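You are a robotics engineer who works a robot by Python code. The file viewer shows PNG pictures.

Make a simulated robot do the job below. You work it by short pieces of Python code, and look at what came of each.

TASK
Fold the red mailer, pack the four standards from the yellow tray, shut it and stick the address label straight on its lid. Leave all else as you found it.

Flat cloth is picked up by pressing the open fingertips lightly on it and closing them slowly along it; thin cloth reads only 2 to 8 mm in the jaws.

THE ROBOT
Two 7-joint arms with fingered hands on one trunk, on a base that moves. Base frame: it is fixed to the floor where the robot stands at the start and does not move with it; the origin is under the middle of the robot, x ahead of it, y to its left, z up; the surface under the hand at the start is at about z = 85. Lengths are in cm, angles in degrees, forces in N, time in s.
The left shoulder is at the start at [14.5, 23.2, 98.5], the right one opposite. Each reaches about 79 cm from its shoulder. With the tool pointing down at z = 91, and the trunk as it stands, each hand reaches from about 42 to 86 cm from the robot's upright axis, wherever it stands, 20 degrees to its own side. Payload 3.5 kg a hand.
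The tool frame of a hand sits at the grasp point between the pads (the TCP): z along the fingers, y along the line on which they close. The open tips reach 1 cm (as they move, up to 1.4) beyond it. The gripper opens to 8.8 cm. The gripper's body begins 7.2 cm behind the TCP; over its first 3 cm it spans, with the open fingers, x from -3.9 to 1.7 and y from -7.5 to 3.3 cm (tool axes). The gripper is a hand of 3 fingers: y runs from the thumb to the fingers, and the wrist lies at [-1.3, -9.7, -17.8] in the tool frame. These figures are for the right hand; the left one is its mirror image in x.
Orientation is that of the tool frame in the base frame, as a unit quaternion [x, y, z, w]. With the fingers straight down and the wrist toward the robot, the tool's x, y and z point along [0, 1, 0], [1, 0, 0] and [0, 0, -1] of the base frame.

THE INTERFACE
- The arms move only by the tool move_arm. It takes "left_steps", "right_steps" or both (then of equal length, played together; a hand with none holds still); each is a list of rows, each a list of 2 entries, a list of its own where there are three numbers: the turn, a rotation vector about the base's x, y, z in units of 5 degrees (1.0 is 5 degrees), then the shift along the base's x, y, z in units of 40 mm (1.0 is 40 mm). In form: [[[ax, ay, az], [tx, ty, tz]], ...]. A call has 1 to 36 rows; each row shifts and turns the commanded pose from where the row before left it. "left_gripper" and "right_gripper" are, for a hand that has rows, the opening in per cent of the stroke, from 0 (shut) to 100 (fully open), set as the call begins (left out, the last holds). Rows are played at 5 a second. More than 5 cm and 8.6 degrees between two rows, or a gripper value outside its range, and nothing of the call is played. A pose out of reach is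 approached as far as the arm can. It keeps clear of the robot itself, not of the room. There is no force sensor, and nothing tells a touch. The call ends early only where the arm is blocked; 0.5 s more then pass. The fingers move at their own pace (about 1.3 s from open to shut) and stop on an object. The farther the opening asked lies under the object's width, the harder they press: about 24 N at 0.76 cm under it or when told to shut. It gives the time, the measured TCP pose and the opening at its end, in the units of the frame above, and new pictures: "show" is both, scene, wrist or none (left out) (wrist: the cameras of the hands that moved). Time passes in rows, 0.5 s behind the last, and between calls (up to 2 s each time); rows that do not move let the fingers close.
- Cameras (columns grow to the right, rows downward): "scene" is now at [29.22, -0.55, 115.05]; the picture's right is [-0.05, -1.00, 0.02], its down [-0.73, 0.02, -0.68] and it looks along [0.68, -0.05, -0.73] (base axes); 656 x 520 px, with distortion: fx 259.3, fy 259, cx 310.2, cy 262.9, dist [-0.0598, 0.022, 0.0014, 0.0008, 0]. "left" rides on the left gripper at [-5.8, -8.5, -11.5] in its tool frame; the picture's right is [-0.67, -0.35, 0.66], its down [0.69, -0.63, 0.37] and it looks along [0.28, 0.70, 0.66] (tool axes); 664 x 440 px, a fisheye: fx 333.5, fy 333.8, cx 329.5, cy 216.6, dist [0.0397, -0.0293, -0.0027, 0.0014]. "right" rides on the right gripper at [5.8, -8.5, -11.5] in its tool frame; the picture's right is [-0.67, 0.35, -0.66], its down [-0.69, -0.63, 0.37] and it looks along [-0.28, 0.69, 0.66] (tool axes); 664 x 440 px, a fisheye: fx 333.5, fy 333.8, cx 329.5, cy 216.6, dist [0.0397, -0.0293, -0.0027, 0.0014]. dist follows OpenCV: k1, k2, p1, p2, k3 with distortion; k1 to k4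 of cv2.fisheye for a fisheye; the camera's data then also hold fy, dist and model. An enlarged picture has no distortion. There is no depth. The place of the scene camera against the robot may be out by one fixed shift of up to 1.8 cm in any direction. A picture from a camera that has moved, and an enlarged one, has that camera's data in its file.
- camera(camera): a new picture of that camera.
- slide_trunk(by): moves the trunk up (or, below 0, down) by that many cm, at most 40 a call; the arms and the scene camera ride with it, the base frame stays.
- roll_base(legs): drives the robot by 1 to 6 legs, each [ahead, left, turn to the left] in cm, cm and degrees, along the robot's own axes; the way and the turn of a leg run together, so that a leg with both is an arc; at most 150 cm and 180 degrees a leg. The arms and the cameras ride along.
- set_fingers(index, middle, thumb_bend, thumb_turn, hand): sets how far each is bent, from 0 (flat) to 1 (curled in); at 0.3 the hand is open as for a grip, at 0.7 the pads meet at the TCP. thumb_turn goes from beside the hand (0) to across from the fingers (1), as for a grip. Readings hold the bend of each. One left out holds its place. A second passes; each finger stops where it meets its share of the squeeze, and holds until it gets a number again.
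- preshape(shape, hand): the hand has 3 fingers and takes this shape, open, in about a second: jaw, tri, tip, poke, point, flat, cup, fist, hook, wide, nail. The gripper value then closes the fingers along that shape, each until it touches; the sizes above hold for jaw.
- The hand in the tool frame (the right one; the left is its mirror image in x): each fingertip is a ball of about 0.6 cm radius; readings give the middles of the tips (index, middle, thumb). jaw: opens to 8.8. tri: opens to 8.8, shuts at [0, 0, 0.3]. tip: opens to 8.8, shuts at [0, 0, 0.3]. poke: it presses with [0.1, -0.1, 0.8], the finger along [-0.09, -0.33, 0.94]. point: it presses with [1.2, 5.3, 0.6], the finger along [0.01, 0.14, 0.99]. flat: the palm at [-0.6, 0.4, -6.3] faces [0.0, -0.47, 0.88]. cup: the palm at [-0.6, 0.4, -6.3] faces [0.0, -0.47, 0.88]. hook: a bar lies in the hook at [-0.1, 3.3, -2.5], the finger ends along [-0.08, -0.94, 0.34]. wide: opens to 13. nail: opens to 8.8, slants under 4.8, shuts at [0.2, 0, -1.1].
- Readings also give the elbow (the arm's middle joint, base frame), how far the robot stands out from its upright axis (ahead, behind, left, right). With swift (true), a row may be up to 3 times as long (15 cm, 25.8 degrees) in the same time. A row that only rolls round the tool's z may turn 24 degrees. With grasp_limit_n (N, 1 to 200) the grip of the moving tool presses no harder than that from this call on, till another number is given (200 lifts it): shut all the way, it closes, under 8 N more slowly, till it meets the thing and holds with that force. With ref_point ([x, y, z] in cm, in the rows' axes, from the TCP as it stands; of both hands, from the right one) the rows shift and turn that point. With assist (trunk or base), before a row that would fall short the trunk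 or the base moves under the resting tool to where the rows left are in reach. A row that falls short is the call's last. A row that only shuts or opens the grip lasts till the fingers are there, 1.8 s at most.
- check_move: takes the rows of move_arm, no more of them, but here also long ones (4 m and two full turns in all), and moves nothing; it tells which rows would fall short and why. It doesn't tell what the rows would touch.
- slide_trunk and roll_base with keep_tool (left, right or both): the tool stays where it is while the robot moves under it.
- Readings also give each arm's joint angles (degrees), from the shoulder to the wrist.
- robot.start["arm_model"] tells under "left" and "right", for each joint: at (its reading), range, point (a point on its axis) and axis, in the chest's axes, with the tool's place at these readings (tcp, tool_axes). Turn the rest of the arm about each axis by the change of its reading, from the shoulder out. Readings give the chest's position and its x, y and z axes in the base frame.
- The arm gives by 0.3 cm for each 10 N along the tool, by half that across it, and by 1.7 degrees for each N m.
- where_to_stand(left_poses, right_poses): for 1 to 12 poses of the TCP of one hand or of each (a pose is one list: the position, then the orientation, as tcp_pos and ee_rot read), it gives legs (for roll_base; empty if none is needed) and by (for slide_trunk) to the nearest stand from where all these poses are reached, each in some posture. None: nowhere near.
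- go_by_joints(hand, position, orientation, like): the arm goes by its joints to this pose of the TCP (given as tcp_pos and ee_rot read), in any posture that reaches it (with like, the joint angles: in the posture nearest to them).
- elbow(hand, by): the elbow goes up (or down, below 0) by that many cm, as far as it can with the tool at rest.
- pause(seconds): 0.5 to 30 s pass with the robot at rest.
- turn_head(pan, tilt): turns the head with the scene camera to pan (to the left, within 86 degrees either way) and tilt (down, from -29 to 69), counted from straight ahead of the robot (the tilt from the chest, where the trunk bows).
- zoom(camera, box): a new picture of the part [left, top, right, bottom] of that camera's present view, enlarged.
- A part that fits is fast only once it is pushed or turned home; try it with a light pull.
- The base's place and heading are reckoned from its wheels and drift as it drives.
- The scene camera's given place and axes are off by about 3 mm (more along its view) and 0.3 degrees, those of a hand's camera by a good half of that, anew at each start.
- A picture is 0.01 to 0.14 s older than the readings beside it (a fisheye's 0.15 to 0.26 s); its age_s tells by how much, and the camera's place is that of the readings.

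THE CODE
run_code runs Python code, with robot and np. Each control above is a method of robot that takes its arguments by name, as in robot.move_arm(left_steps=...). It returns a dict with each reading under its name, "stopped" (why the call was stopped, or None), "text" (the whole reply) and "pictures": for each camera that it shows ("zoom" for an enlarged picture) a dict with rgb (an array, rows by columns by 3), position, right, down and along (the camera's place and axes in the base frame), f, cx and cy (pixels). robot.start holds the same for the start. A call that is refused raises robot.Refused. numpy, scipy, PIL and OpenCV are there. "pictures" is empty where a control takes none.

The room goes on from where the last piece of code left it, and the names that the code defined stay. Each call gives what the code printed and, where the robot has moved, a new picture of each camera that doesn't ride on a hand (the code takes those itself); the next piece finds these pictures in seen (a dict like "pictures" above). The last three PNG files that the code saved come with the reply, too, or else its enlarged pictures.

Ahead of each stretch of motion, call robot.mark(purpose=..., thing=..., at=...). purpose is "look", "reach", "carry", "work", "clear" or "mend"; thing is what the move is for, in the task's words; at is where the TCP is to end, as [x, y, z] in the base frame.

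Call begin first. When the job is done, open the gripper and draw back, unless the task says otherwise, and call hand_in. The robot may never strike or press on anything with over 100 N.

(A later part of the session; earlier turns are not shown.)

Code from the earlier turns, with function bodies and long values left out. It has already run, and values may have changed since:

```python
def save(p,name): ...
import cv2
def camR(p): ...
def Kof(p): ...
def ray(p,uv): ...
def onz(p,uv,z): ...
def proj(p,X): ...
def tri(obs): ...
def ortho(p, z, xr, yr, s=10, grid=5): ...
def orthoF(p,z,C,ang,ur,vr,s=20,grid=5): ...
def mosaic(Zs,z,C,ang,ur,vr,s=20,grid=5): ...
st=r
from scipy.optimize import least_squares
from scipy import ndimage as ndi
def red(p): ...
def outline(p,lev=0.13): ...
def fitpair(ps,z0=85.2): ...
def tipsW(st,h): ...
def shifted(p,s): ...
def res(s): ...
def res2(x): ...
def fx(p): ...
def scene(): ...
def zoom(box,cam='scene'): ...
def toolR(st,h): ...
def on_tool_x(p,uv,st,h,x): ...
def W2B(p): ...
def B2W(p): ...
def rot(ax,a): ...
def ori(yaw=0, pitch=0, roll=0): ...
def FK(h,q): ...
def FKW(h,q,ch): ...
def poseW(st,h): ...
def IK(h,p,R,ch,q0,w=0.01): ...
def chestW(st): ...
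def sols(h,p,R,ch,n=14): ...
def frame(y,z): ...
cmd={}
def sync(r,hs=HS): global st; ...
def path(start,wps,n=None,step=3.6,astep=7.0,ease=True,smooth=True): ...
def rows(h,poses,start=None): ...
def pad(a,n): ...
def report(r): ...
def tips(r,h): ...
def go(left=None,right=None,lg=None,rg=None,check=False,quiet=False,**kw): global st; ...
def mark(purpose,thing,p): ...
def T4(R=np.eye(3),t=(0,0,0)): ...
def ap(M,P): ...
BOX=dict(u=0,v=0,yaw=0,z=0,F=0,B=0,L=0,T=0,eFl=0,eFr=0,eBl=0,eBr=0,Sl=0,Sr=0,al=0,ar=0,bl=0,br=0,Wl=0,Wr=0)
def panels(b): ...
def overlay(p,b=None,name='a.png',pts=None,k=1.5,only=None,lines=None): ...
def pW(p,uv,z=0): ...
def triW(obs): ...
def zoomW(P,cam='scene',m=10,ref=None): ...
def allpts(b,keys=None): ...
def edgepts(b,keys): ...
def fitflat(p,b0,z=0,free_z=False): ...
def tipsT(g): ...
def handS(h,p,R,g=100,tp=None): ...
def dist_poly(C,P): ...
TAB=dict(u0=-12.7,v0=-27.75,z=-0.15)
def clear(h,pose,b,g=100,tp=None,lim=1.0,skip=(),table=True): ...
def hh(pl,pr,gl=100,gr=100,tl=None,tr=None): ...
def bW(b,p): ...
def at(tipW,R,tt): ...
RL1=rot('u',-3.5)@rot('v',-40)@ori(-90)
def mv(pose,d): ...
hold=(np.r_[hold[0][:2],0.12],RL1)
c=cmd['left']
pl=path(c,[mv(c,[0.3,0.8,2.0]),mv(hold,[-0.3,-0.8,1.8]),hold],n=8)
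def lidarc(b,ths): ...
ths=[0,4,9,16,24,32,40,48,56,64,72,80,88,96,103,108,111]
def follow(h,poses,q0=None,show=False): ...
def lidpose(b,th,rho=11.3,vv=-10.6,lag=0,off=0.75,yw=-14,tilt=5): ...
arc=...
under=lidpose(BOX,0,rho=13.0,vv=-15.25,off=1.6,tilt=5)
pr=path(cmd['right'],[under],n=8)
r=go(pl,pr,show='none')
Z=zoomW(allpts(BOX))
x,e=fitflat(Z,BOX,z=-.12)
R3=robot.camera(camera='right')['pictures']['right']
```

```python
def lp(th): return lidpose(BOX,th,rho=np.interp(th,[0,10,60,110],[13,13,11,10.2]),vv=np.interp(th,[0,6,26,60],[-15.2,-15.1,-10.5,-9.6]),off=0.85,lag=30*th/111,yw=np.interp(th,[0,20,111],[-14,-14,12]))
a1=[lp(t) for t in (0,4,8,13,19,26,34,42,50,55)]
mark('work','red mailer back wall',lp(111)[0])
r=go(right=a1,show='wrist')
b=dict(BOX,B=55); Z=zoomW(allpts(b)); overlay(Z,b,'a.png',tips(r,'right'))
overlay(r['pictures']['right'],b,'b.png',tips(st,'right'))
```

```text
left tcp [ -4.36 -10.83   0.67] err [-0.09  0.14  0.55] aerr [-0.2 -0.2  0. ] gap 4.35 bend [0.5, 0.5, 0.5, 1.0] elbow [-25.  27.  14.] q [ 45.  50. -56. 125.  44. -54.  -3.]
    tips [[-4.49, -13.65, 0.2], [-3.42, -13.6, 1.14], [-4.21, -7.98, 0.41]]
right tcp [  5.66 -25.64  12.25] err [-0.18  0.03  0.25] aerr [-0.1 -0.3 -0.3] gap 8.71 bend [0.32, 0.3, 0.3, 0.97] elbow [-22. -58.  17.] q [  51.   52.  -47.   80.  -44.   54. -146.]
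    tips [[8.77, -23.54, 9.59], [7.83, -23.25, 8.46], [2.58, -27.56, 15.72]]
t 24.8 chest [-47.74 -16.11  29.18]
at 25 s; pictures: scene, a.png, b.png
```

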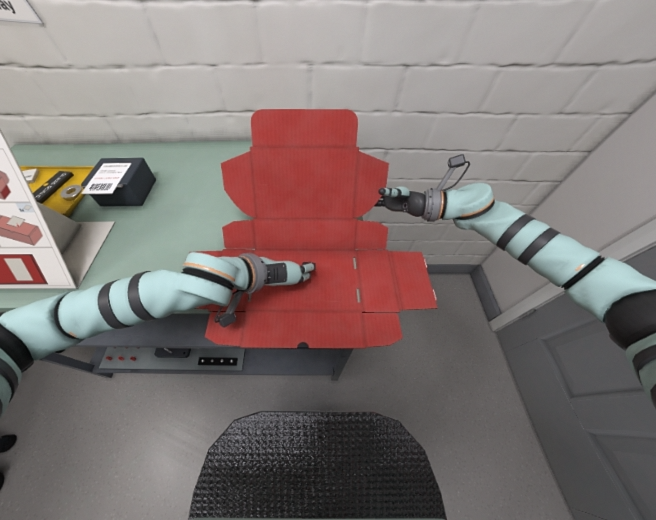

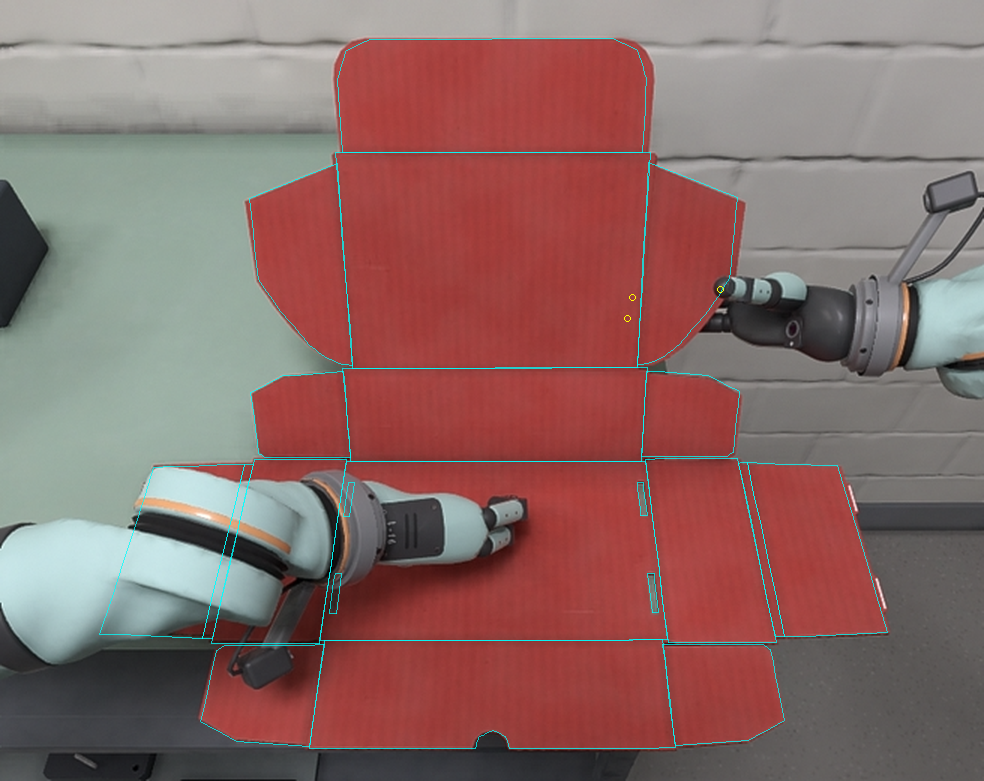

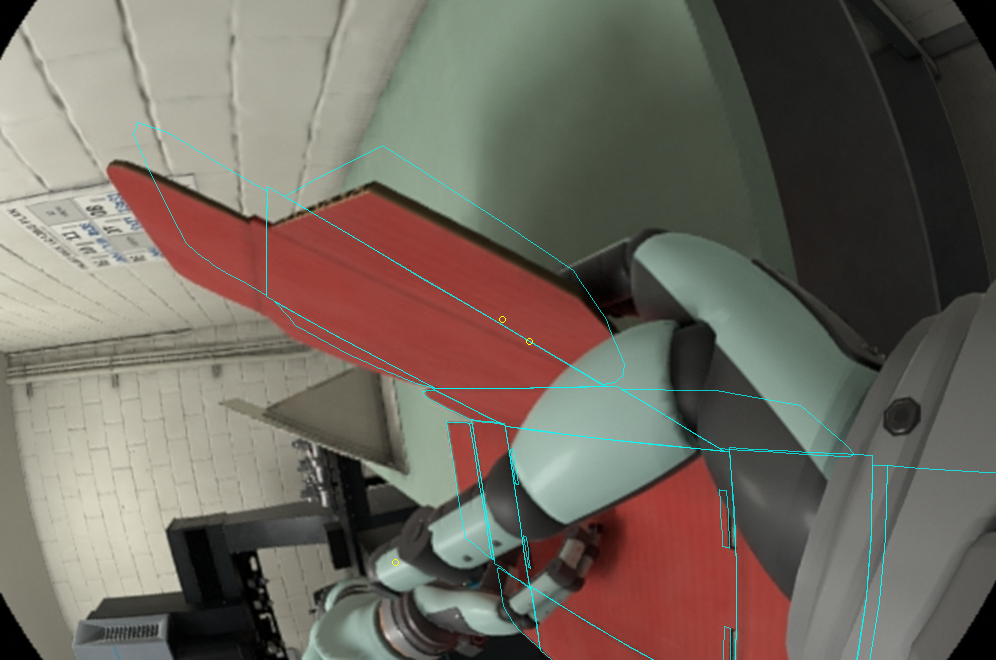

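```python
def bpts(p,lev=0.13,n=500):
    rr=cv2.resize(ndi.gaussian_filter(red(p),0.6),None,fx=2,fy=2,interpolation=cv2.INTER_CUBIC)
    br=cv2.resize(np.asarray(p['rgb']).astype(np.float32)[...,0],None,fx=2,fy=2)
    cs,_=cv2.findContours(((rr>lev)&(br>35)).astype(np.uint8),cv2.RETR_LIST,cv2.CHAIN_APPROX_NONE)
    c=np.vstack([c.reshape(-1,2) for c in cs if len(c)>60]).astype(float); c=(c+.5)/2-.5; h,w=red(p).shape
    c=c[(c[:,0]>3)&(c[:,0]<w-4)&(c[:,1]>3)&(c[:,1]<h-4)]
    return c[::max(1,len(c)//n)]
def segs(b):
    S=[]
    for n,P in panels(b).items():
        for i in range(len(P)):
            Q=np.linspace(P[i],P[(i+1)%len(P)],2 if np.linalg.norm(P[i]-P[(i+1)%len(P)])<4 else 5)
            S+=[(Q[j],Q[j+1]) for j in range(len(Q)-1)]
    return np.array(S)
def fit(ps,b0,keys,scales=(12,4,1.5),pw=0.02):
    cs=[bpts(p) for p in ps]; x=np.array([b0[k] for k in keys],float); x0=x.copy(); xs=np.array([.3 if k in 'uvz' else (1 if k=='yaw' else 3) for k in keys])
    def f(x):
        S=segs(dict(b0,**dict(zip(keys,x)))); out=[]
        for p,c in zip(ps,cs):
            uv=proj(p,W2B(S.reshape(-1,3))).reshape(-1,2,2); ok=(uv>-5000).all((1,2)); A,Bq=uv[ok,0],uv[ok,1]; D=Bq-A
            t=np.clip(((c[:,None]-A)*D).sum(2)/((D*D).sum(1)+1e-9),0,1); d=np.linalg.norm(c[:,None]-A-t[...,None]*D,axis=2).min(1); out.append(d)
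        return np.concatenate(out+[pw*(x-x0)/xs])
    for sc in scales: x=least_squares(f,x,loss='cauchy',f_scale=sc,x_scale=xs,max_nfev=15,diff_step=None).x
    print('fit',{k:round(float(v),2) for k,v in zip(keys,x)},'med px',round(float(np.median(f(x))),2))
    return dict(b0,**{k:float(v) for k,v in zip(keys,x)})
b=fit([Z,r['pictures']['right']],dict(BOX,B=56,L=3),['B','L','Wr','u','v','yaw'])
a2=[lp(t) for t in (60,68,76,84,92,99,105,109,111,111,107,99,91,84,80)]
r=go(right=a2,show='wrist')
Rr=robot.camera(camera='right')['pictures']['right']
b=dict(BOX,B=90); Z=zoomW(allpts(b),m=25); save(Z,'a.png'); overlay(Rr,b,'b.png',tips(st,'right'))
```

```text
fit {'B': 52.4, 'L': 8.34, 'Wr': 1.27, 'u': -6.1, 'v': -13.89, 'yaw': 0.38} med px 1.14
left tcp [ -4.38 -10.81   0.67] err [-0.11  0.16  0.55] aerr [-0.1 -0.1 -0. ] gap 4.35 bend [0.5, 0.5, 0.5, 0.99] elbow [-25.  27.  14.] q [ 45.  50. -56. 125.  44. -54.  -3.]
    tips [[-4.52, -13.63, 0.2], [-3.44, -13.58, 1.13], [-4.22, -7.96, 0.41]]
right tcp [  0.45 -25.29  13.15] err [-0.09  0.08  0.23] aerr [ 0.1 -0.  -0.1] gap 8.68 bend [0.32, 0.3, 0.3, 0.97] elbow [-25. -61.  17.] q [  46.   58.  -45.   95.  -50.   47. -153.]
    tips [[4.16, -23.26, 11.32], [3.64, -23.27, 9.85], [-3.48, -27.04, 15.73]]
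t 29.0 chest [-47.8  -16.1   29.16]
at 29 s; pictures: scene, a.png, b.png
```

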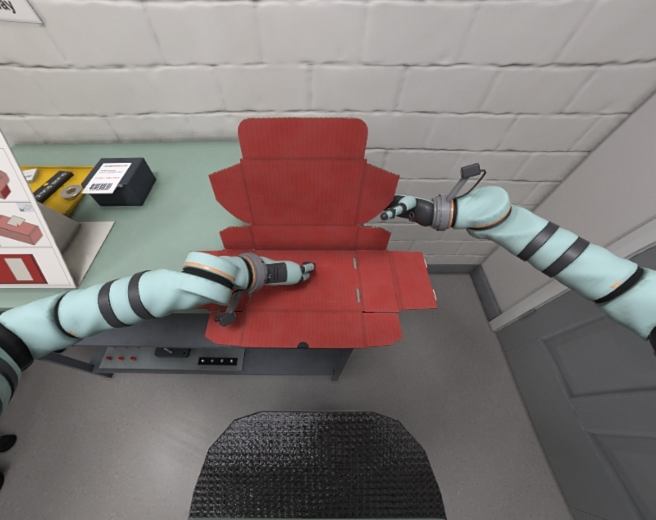

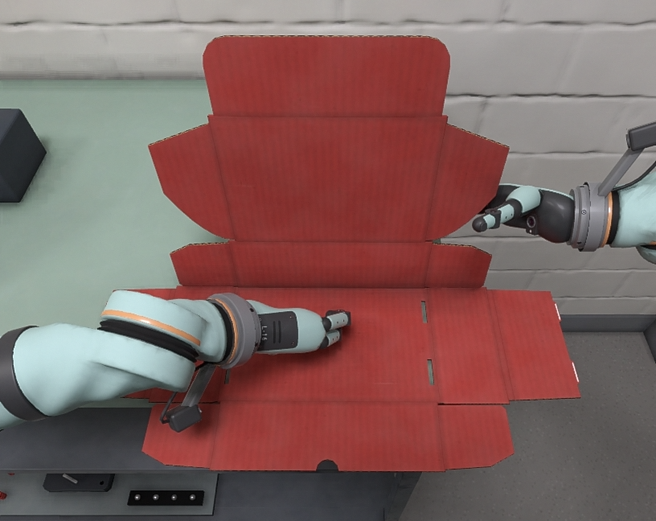

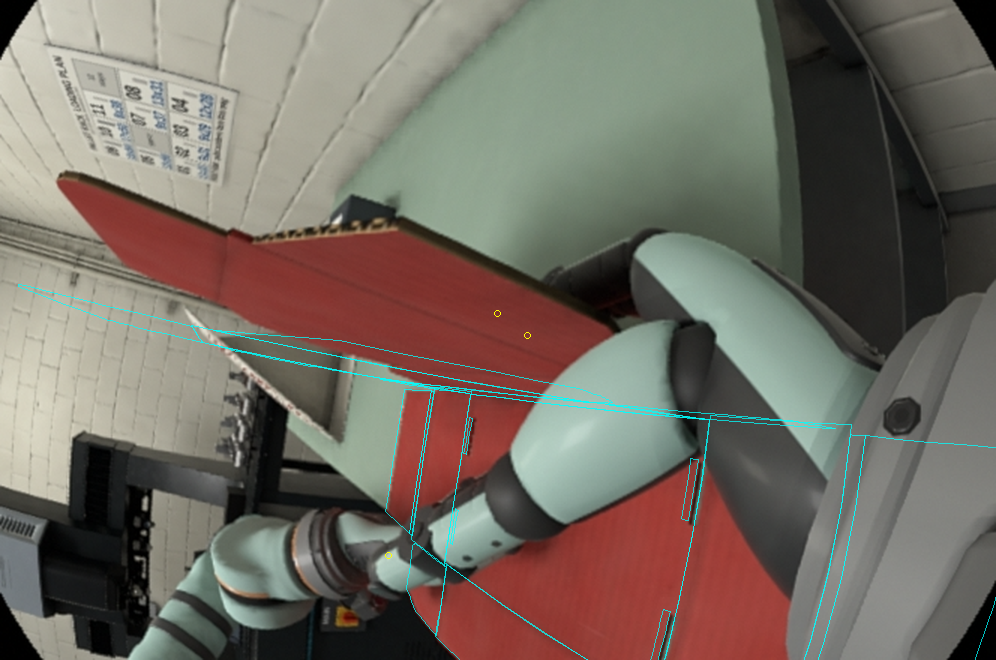

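```python
b=fit([Z,Rr],dict(BOX,B=80,L=3),['B','L','Wr','T','u','v','yaw'])
overlay(Z,b,'a.png'); overlay(Rr,b,'b.png',tips(st,'right'))
print(clear('right',poseW(st,'right'),b,tp=st['right_fingertips']))
Ll=robot.camera(camera='left')['pictures']['left']; overlay(Ll,b,'c.png',tips(st,'left'))
```

```text
fit {'B': 79.86, 'L': 3.76, 'Wr': 1.43, 'T': -0.25, 'u': -6.07, 'v': -13.88, 'yaw': 0.27} med px 1.28
{'idx/L': 0.53, 'idxtip/L': 0.4, 'mid/L': 0.07, 'midtip/L': 0.05, 'idx/Wr': 0.59, 'idxtip/Wr': 0.77, 'mid/Wr': 0.1, 'midtip/Wr': 0.53, 'palm/Wr': 0.96}
at 29 s; pictures: a.png, b.png, c.png
```

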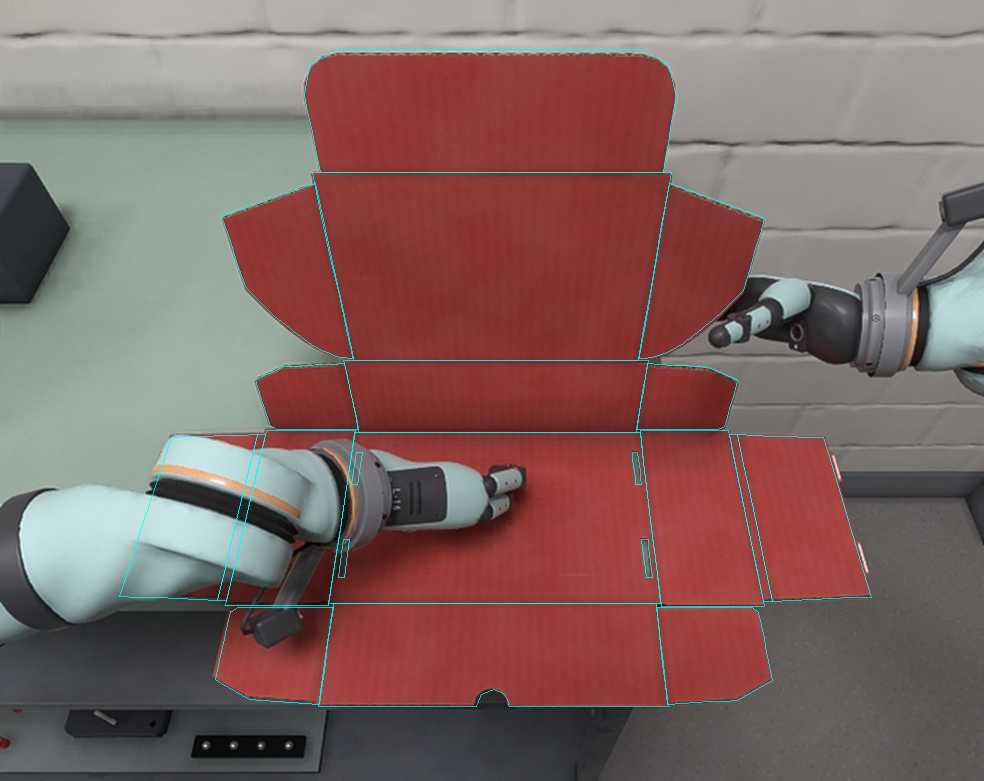

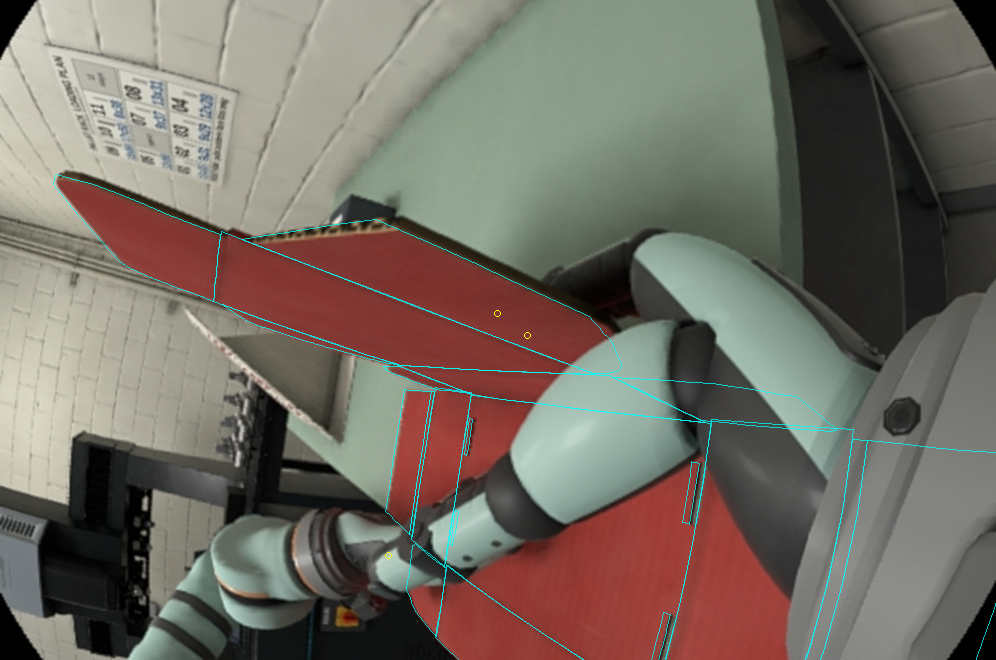

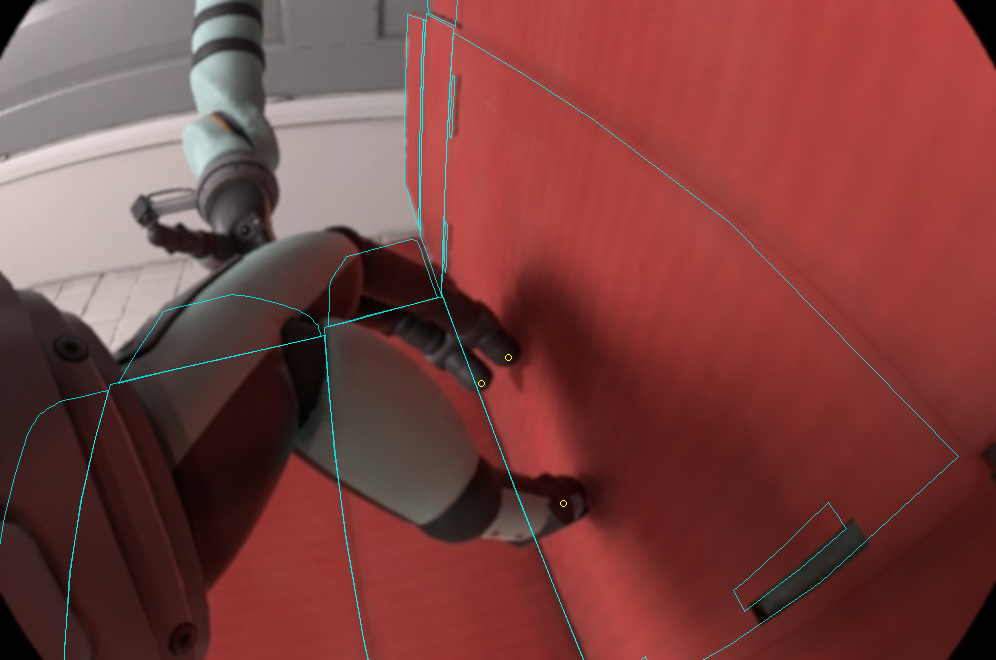

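```python
BOX.update(u=b['u'],v=b['v'],yaw=b['yaw'])
r=go(right=[lp(t) for t in (76,69,63,60)],show='none',quiet=True)
def look(b,keys,cams=('right',),m=25,names=('a.png','b.png','c.png'),**kw):
    Z=zoomW(allpts(b),m=m); ps=[Z]+[robot.camera(camera=c)['pictures'][c] for c in cams]
    b=fit(ps,b,keys,**kw) if keys else b
    for p,nm in zip(ps,names): overlay(p,b,nm,np.vstack([tips(st,'left'),tips(st,'right')]))
    global last; last=ps
    return b
b=look(dict(BOX,B=70,L=1),['B','L','Wr','T'])
print(clear('right',poseW(st,'right'),b,tp=st['right_fingertips'],lim=3))
```

```text
fit {'B': 59.48, 'L': 4.46, 'Wr': 1.17, 'T': -1.03} med px 1.3
{'mid/B': 2.41, 'midtip/B': 2.61, 'idx/L': 0.35, 'idxtip/L': 0.22, 'mid/L': 0.03, 'midtip/L': 0.01, 'mid/eBr': 2.51, 'palm/eBr': 2.51, 'idx/Wr': 0.35, 'idxtip/Wr': 0.47, 'mid/Wr': 0.05, 'midtip/Wr': 0.43, 'th/Wr': 1.81, 'palm/Wr': 1.16}
at 31 s; pictures: scene, a.png, b.png
```

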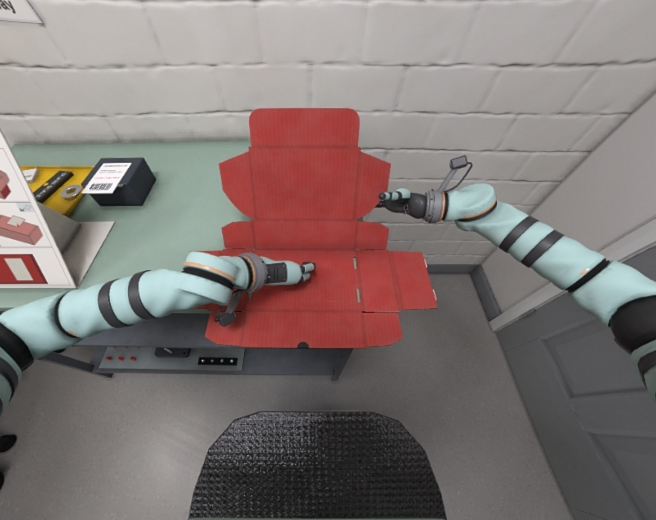

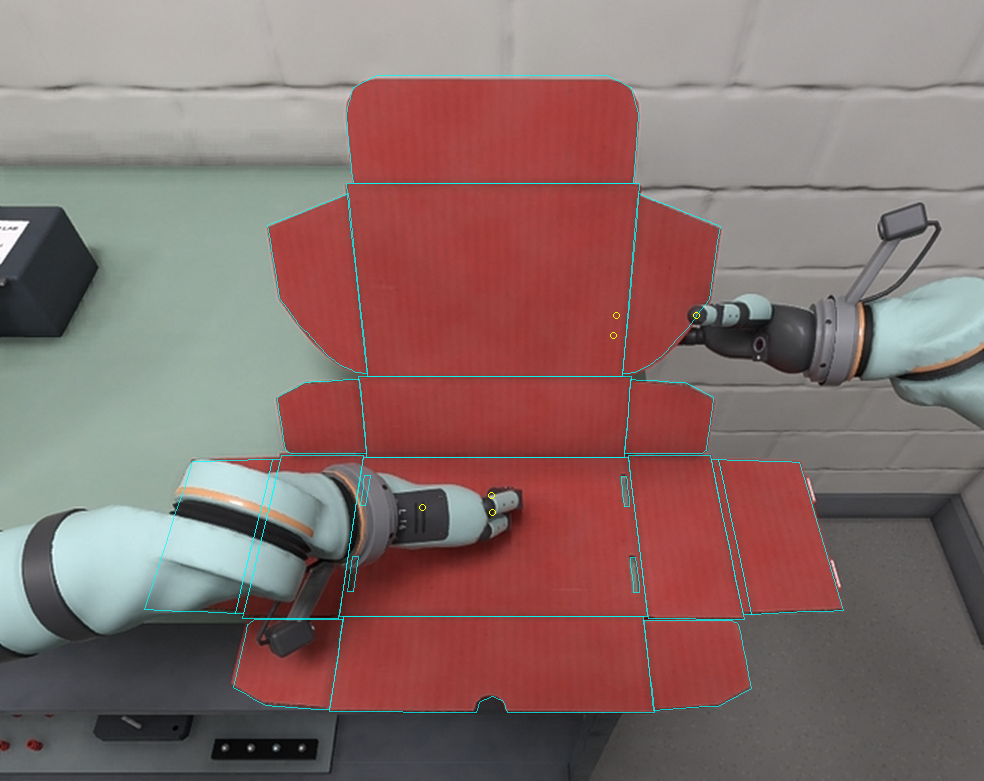

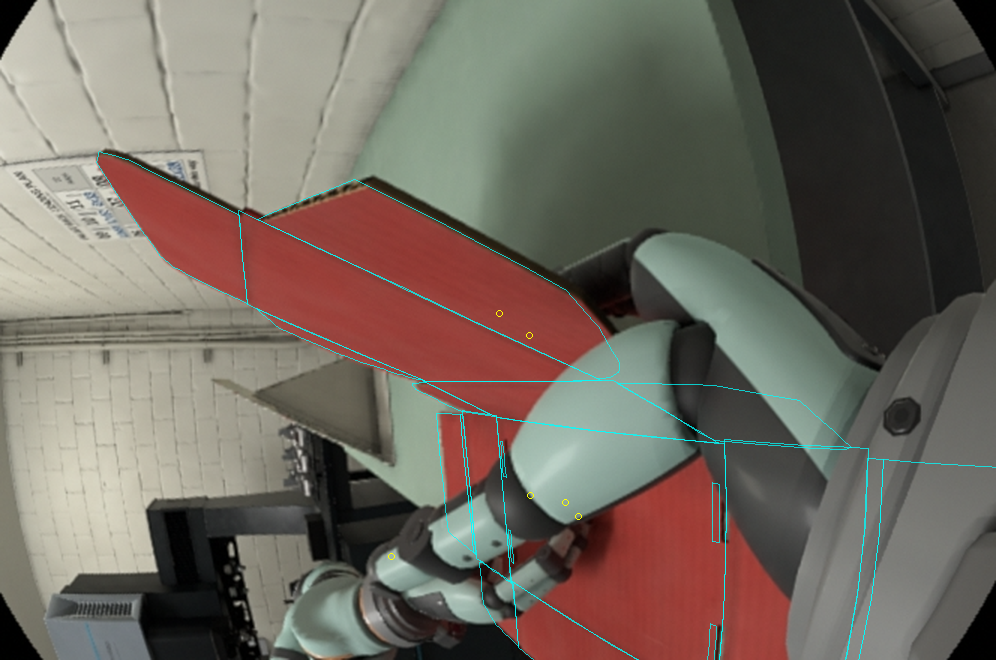

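```python
def lp2(th): return lidpose(BOX,th,rho=np.interp(th,[0,10,60,110,150],[11,11,11,10.2,10.2]),vv=-9.6,off=0.85,lag=30*th/111,yw=np.interp(th,[0,20,111],[-14,-14,12]))
mark('look','red mailer back wall',lp2(40)[0])
r=go(right=[lp2(t) for t in (56,49,43,40)],show='none',quiet=True)
b=look(dict(BOX,B=45,L=2),['B','L','Wr','T'])
print(clear('right',poseW(st,'right'),b,tp=st['right_fingertips'],lim=3))
```

```text
fit {'B': 40.53, 'L': 3.05, 'Wr': 1.11, 'T': 1.97} med px 1.18
{'mid/B': 2.19, 'midtip/B': 2.67, 'idx/L': 0.12, 'idxtip/L': -0.01, 'mid/L': 0.06, 'midtip/L': 0.05, 'mid/eBr': 1.83, 'palm/eBr': 1.65, 'idx/Wr': 0.13, 'idxtip/Wr': 0.33, 'mid/Wr': 0.07, 'midtip/Wr': 0.67, 'th/Wr': 2.47, 'palm/Wr': 1.21}
at 32 s; pictures: scene, a.png, b.png
```

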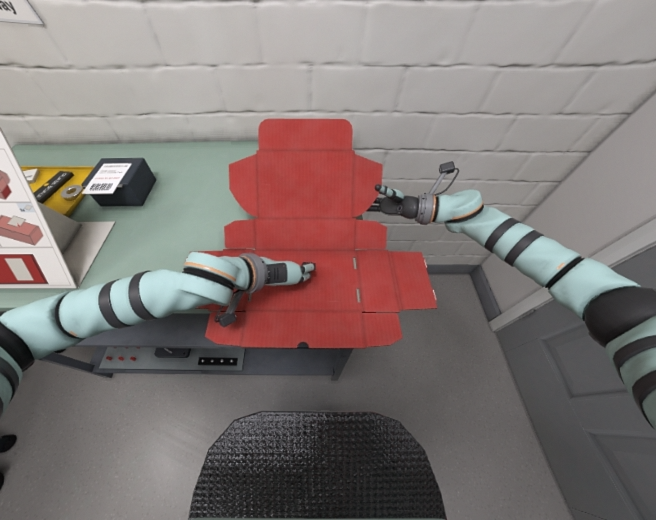

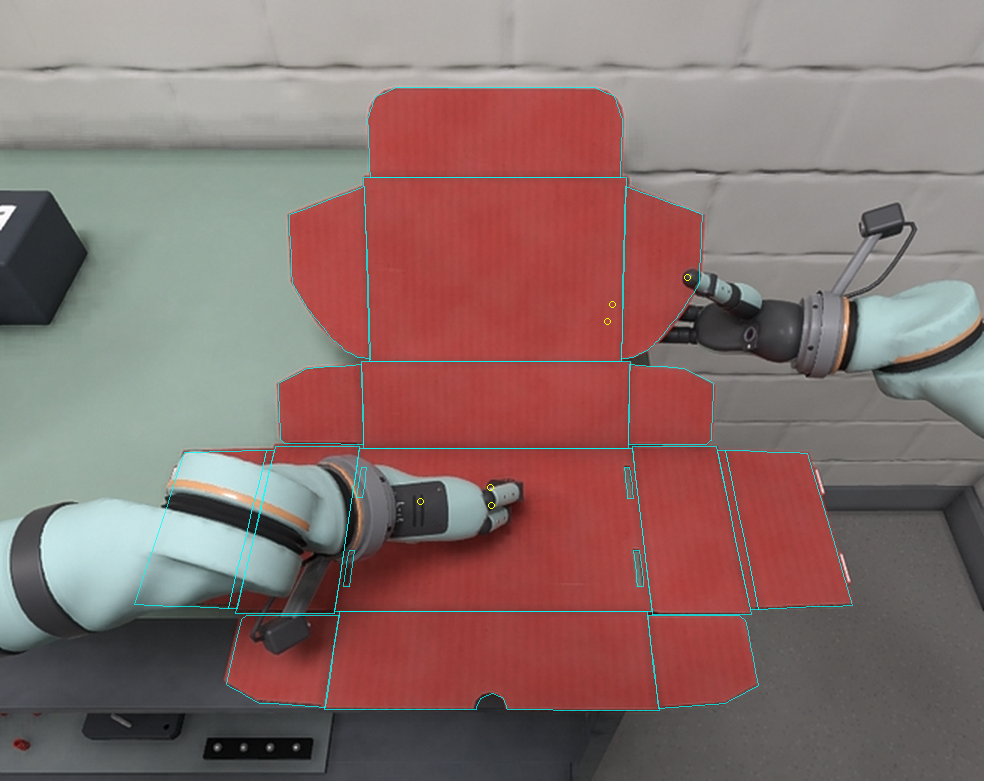

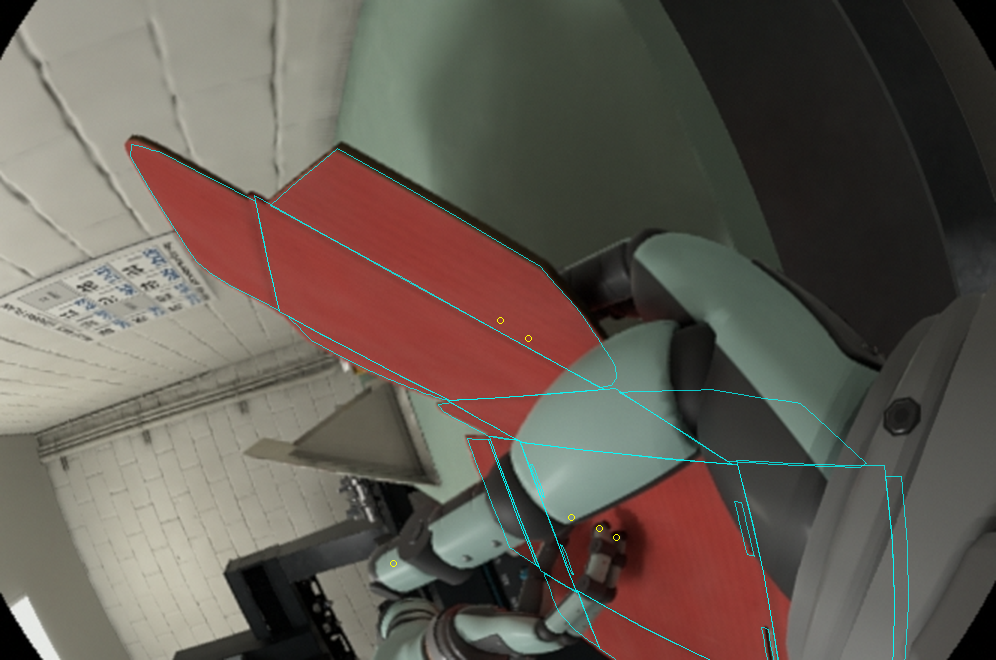

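```python
mark('look','red mailer back wall',lp2(18)[0])
r=go(right=[lp2(t) for t in (36,29,22,18)],show='none',quiet=True)
b=look(dict(BOX,B=22,L=2),['B','L','Wr','T'])
print(clear('right',poseW(st,'right'),b,tp=st['right_fingertips'],lim=3))
```

```text
fit {'B': 37.84, 'L': 3.76, 'Wr': 7.38, 'T': 1.12} med px 1.1
{'mid/eBr': 3.0, 'th/eBr': 2.85, 'palm/eBr': 1.58, 'th/Wr': 0.16, 'thtip/Wr': 2.73, 'idx/table': 1.6, 'idxtip/table': 2.92, 'mid/table': 1.27, 'midtip/table': 2.22, 'palm/table': 2.24}
at 33 s; pictures: scene, a.png, b.png
```

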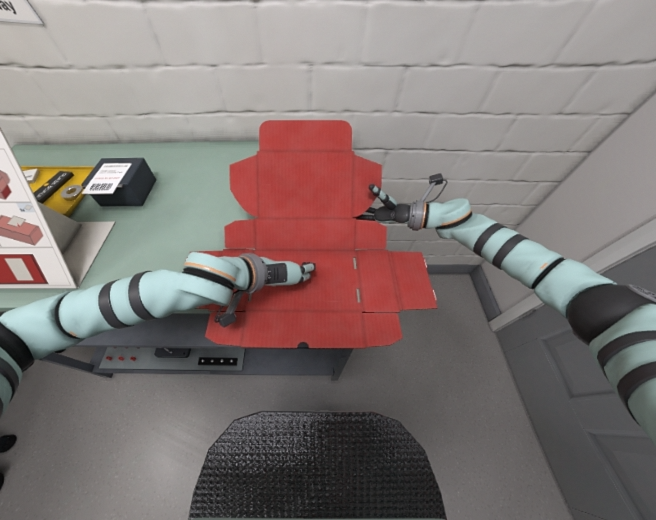

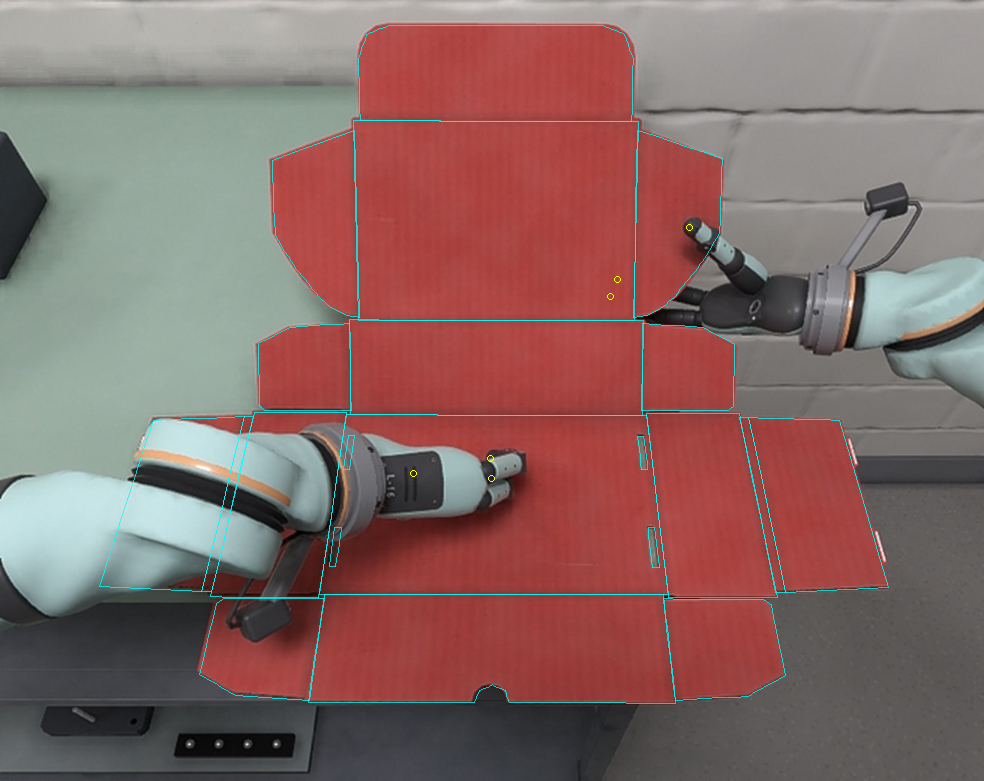

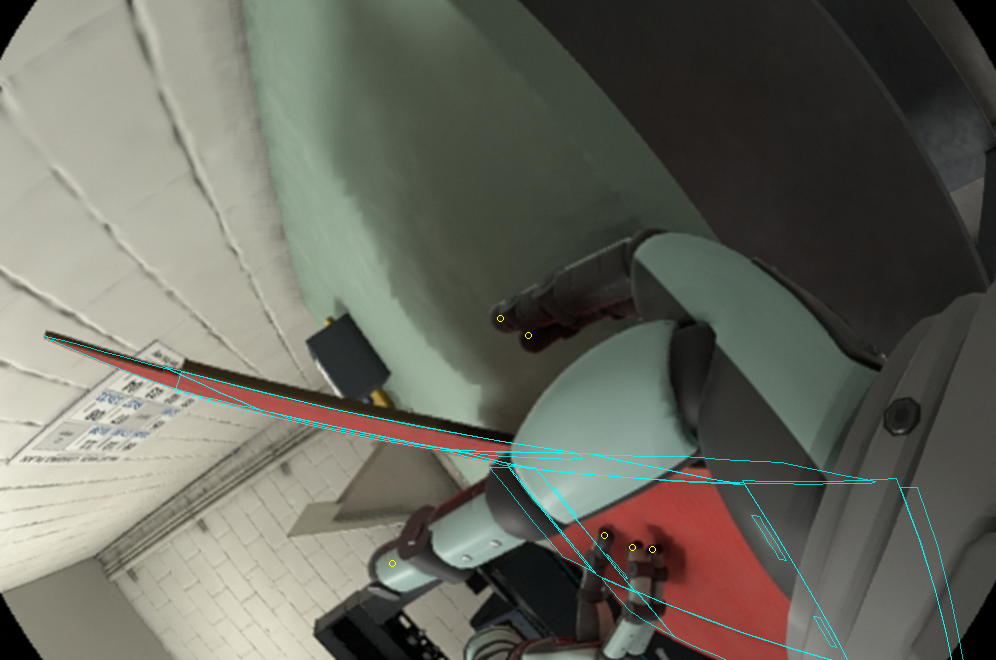

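```python
BOX.update(B=38,L=3.5)
def lp3(b,B,phi=None,r_=None,vv=-9.6,off=0.8):
    phi=min(B+3,130) if phi is None else phi
    r_=np.interp(B,[30,70,120,160],[3.0,2.4,1.5,1.2]) if r_ is None else r_
    a,f=np.radians(B),np.radians(phi)
    tip=bW(b,[7.35+7.2*np.cos(a)+r_*np.cos(f)+off*np.sin(f),vv,7.2*np.sin(a)+r_*np.sin(f)-off*np.cos(f)])
    lag=np.interp(phi,[0,111,130],[0,30,44]); yw=np.interp(B,[20,111,155],[-14,12,15])
    R=rot('z',b['yaw'])@rot('v',-phi)@rot('z',yw)@rot('u',5)@rot('v',lag)@rot('u',18)@frame([0,0,-1],[0,1,0])
    return at(tip,R,[-0.94,4.98,0.26])
hold2=at(bW(BOX,[-3.4,0.0,0.0]),RL1,[-0.49,2.79,0.29]); hold2=(np.r_[hold2[0][:2],0.1],RL1)
Bs=[24,32,40,48,56,64,72,80,88,96,104,112,120,128,136,143,149,153,155]
for B in (40,72,104,128,143,155):
    p=lp3(BOX,B); b=dict(BOX,B=B,L=min(B+3,130)-B)
    print(B,p[0],{k:v for k,v in clear('right',p,b,lim=1.0).items() if not (k[:3] in('idx','mid') and k[-2:] in ('/L',))},'|',clear('left',hold2,b,50,skip=('base',),table=False,lim=1.5),hh(hold2,p,50,100)[0])
arc=[lp3(BOX,B) for B in Bs]
o=follow('right',arc); print(o[-1])
go(right=arc,check=True)
```

```text
40 [  7.74 -25.82   9.98] {'idx/Wr': 0.48, 'idxtip/Wr': 0.55, 'mid/Wr': 0.14, 'midtip/Wr': 0.45} | {} 19.6
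72 [  1.86 -25.53  12.25] {'idx/Wr': 0.71, 'idxtip/Wr': 0.86, 'mid/Wr': 0.14, 'midtip/Wr': 0.46} | {} 17.1
104 [ -4.46 -25.    11.04] {'idx/Wr': 0.96, 'mid/Wr': 0.14, 'midtip/Wr': 0.47, 'th/Wr': 0.82, 'palm/Wr': 0.77} | {} 13.4
128 [ -8.09 -24.56   8.81] {'mid/Wr': 0.14, 'midtip/Wr': 0.49, 'th/Wr': -0.19, 'palm/Wr': 0.91} | {} 11.1
143 [ -9.35 -24.49   7.4 ] {'midtip/B': 0.92, 'mid/Wr': 0.14, 'midtip/Wr': 0.49, 'th/Wr': -0.26, 'palm/Wr': 0.83} | {'flange/L': 1.43} 10.2
155 [-10.08 -24.43   6.05] {'mid/B': 0.96, 'midtip/B': 0.84, 'mid/Wr': 0.14, 'midtip/Wr': 0.49, 'th/Wr': -0.32, 'palm/Wr': 0.77} | {'flange/L': 0.01, 'wrist/L': 0.46, 'flange/T': 1.35, 'wrist/T': 0.53, 'flange/Wl': 0.69, 'wrist/Wl': 0.59} 9.5
(array([  30.55,   68.5 ,  -51.65,  123.28,  -64.97,    7.53, -153.72]), np.float64(0.00013993862664029108))
19 rows: every row is in reach
right fingertips at the last pose, as now bent (base frame): [[35.4, -23.5, 91.6], [35.5, -23.8, 90.2], [25.9, -21.8, 92.5]]
at 33 s; pictures: scene
```

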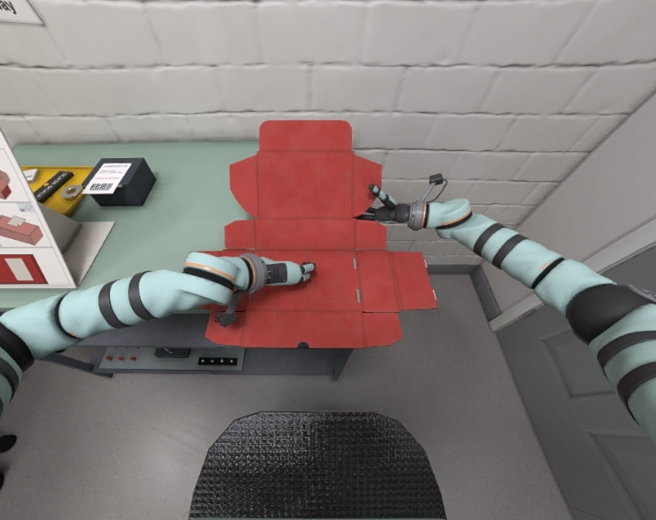

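```python
def lp3(b,B,phi=None,r_=None,vv=-9.8,off=0.8):
    phi=min(B+3,131) if phi is None else phi
    r_=np.interp(B,[30,70,120,160],[3.0,2.4,1.5,1.2]) if r_ is None else r_
    a,f=np.radians(B),np.radians(phi)
    tip=bW(b,[7.35+7.2*np.cos(a)+r_*np.cos(f)+off*np.sin(f),vv,7.2*np.sin(a)+r_*np.sin(f)-off*np.cos(f)])
    lag=np.interp(phi,[0,111,130],[0,28,36]); yw=np.interp(B,[20,111,155],[-14,12,15])
    R=rot('z',b['yaw'])@rot('v',-phi)@rot('z',yw)@rot('u',5)@rot('v',lag)@rot('u',18)@frame([0,0,-1],[0,1,0])
    return at(tip,R,[-0.94,4.98,0.26])
c=cmd['left']; pl=path(c,[mv(c,[-0.6,0,1.6]),mv(hold2,[0.6,0,1.5]),hold2],n=6)
pr=[lp3(BOX,B) for B in (19,22,25,28,31,34)]
Bs=[40,47,55,63,71,79,87,95,103,111,119,127,135,142,148,153,155]
arc=[lp3(BOX,B) for B in Bs]
print(clear('right',arc[-1],dict(BOX,B=155,L=-24)))
t=robot.check_move(right_steps=rows('right',pr+arc))['text']; print(t)
if t.startswith('every'):
    mark('work','red mailer back wall',arc[-1][0])
    r=go(pl,pr+arc,show='none')
    b=look(dict(BOX,B=153,L=-22),['B','L','Wr','T','u','v','yaw'],cams=('right','left'))
```

```text
{'mid/B': 0.95, 'midtip/B': 0.84, 'idxtip/L': 0.95, 'mid/L': 0.13, 'midtip/L': 0.12, 'mid/Wr': 0.13, 'midtip/Wr': 0.35, 'th/Wr': 0.28, 'palm/Wr': 0.75}
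every row is in reach
right fingertips at the last pose, as now bent (base frame): [[35.1, -23.6, 91.5], [35.4, -23.9, 90.2], [25.6, -22.2, 91.1]]
left tcp [ -9.39 -10.94   0.83] err [-0.11  0.14  0.73] aerr [-0.1 -0.3  0.2] gap 4.37 bend [0.5, 0.5, 0.5, 1.0] elbow [-27.  27.  12.] q [ 39.  49. -57. 134.  38. -60.   2.]
    tips [[-9.55, -13.82, 0.41], [-8.43, -13.7, 1.3], [-9.13, -7.94, 0.48]]
right tcp [-10.28 -24.57   6.01] err [-0.01  0.21  0.68] aerr [ 0.4 -1.5 -0.4] gap 8.66 bend [0.3, 0.27, 0.3, 0.97] elbow [-36. -64.  13.] q [  18.   59.  -36.  121.  -75.   19. -166.]
    tips [[-5.51, -23.16, 6.64], [-5.02, -23.35, 5.78], [-15.2, -25.54, 5.81]]
t 38.1 chest [-48.01 -15.92  29.38]
fit {'B': 144.95, 'L': -6.41, 'Wr': -2.47, 'T': -8.31, 'u': -6.23, 'v': -13.83, 'yaw': 0.32} med px 4.57
at 38 s; pictures: scene, a.png, b.png, c.png
```

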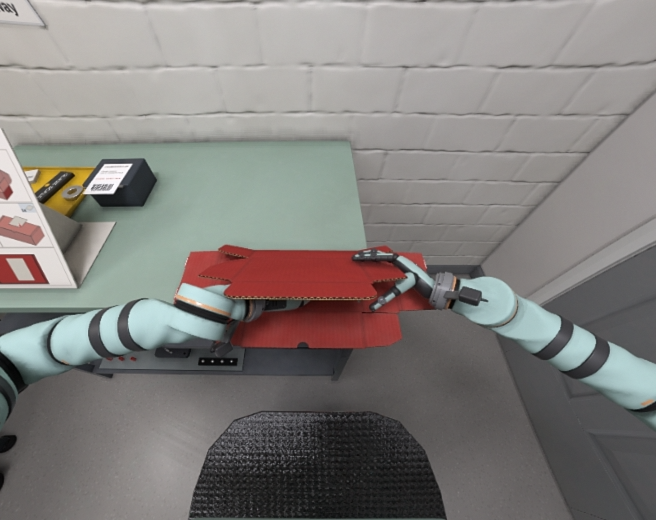

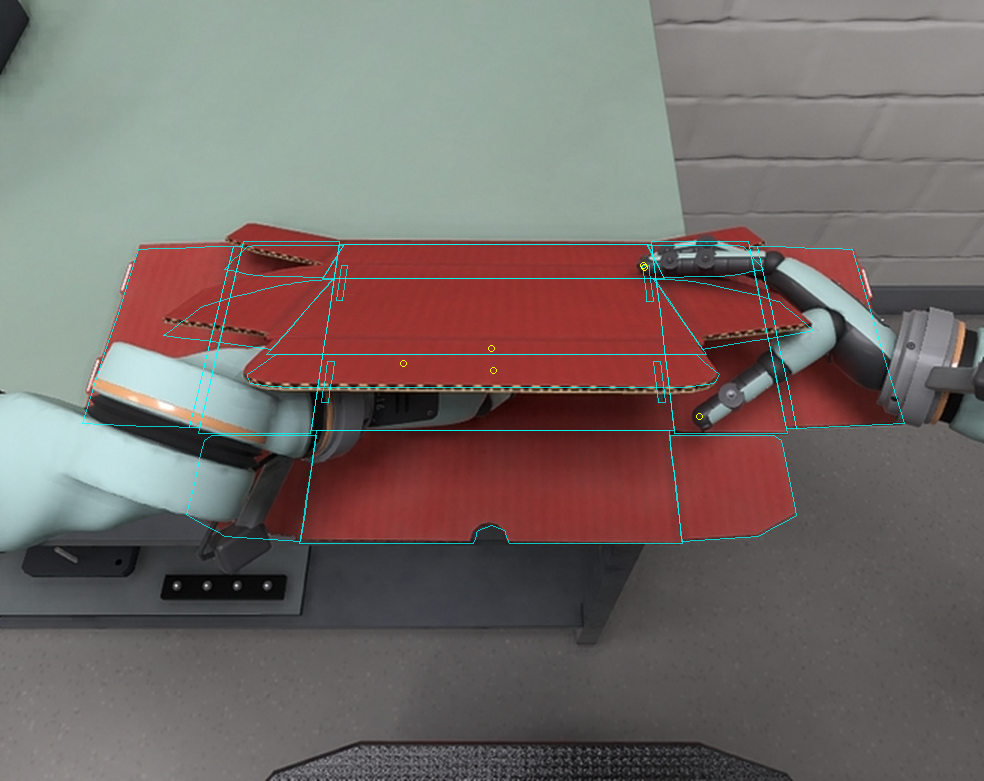

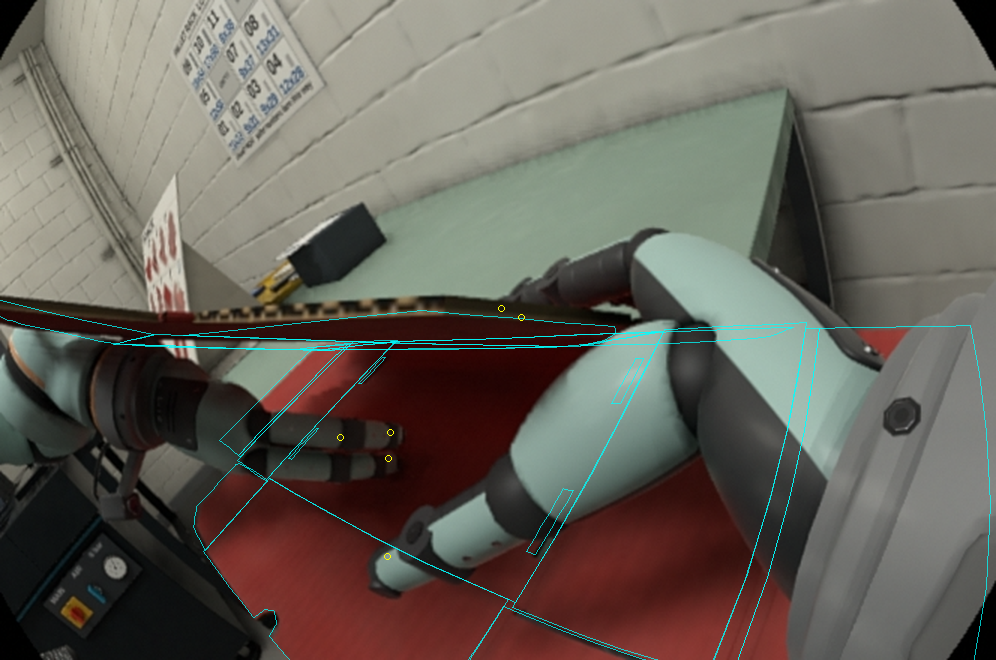

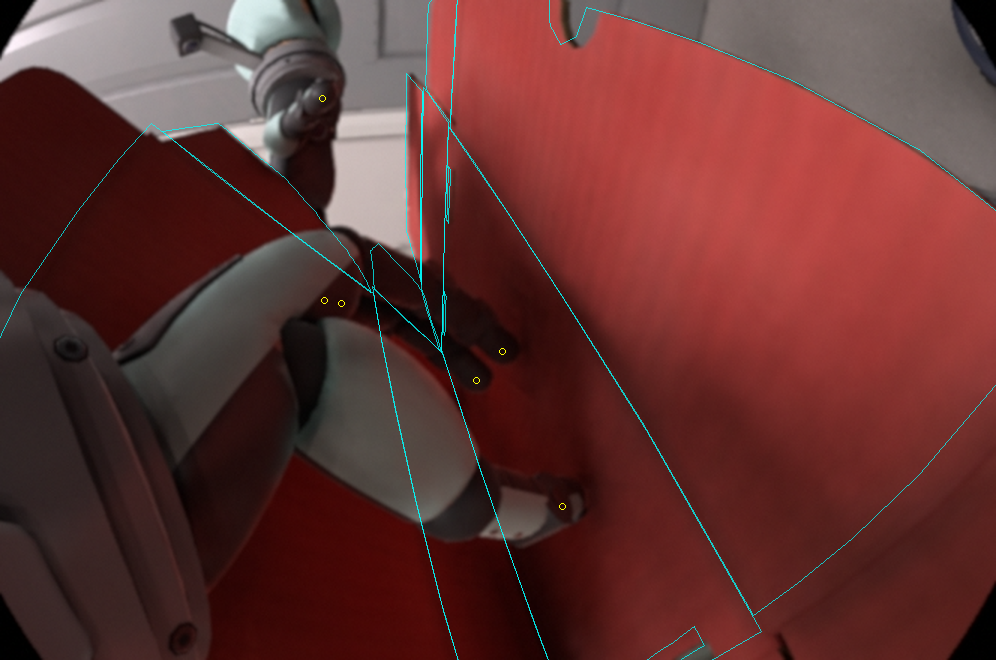

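```python
Zq=zoom([170,225,300,300]); save(Zq,'c.png')
arc=[lp3(BOX,B) for B in (155,155,152,145,137,129,121,113,105,97,89,81,73,65,58,54)]
mark('work','red mailer back wall',arc[-1][0])
r=go(right=arc,show='none')
b=look(dict(BOX,B=65,L=0),['B','L','Wr','T','eBl','eBr','u','v','yaw'])
print(clear('right',poseW(st,'right'),b,tp=st['right_fingertips'],lim=2))
```

```text
left tcp [ -9.5  -11.01   0.8 ] err [-0.22  0.06  0.7 ] aerr [ 0.2 -0.3  0.2] gap 4.33 bend [0.5, 0.5, 0.51, 0.99] elbow [-27.  27.  12.] q [ 39.  49. -57. 134.  38. -61.   3.]
    tips [[-9.66, -13.89, 0.36], [-8.54, -13.78, 1.25], [-9.27, -8.22, 0.35]]
right tcp [  5.07 -25.86  11.56] err [-0.2   0.06  0.25] aerr [-0.2 -0.1 -0. ] gap 8.64 bend [0.3, 0.3, 0.3, 0.97] elbow [-24. -58.  14.] q [  45.   48.  -39.   80.  -54.   58. -145.]
    tips [[8.51, -23.69, 8.64], [7.5, -23.5, 7.75], [1.85, -27.79, 14.9]]
t 41.8 chest [-47.84 -15.98  29.2 ]
fit {'B': 60.92, 'L': 4.79, 'Wr': -0.47, 'T': -1.22, 'eBl': 0.78, 'eBr': 5.75, 'u': -6.15, 'v': -13.78, 'yaw': -0.03} med px 1.55
{'idx/L': 1.89, 'idxtip/L': 1.8, 'mid/L': 1.25, 'midtip/L': 1.25, 'idx/Wr': 1.89, 'idxtip/Wr': 1.85, 'mid/Wr': 1.25, 'midtip/Wr': 1.37, 'th/Wr': 1.59}
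at 42 s; pictures: scene, c.png, a.png, b.png
```

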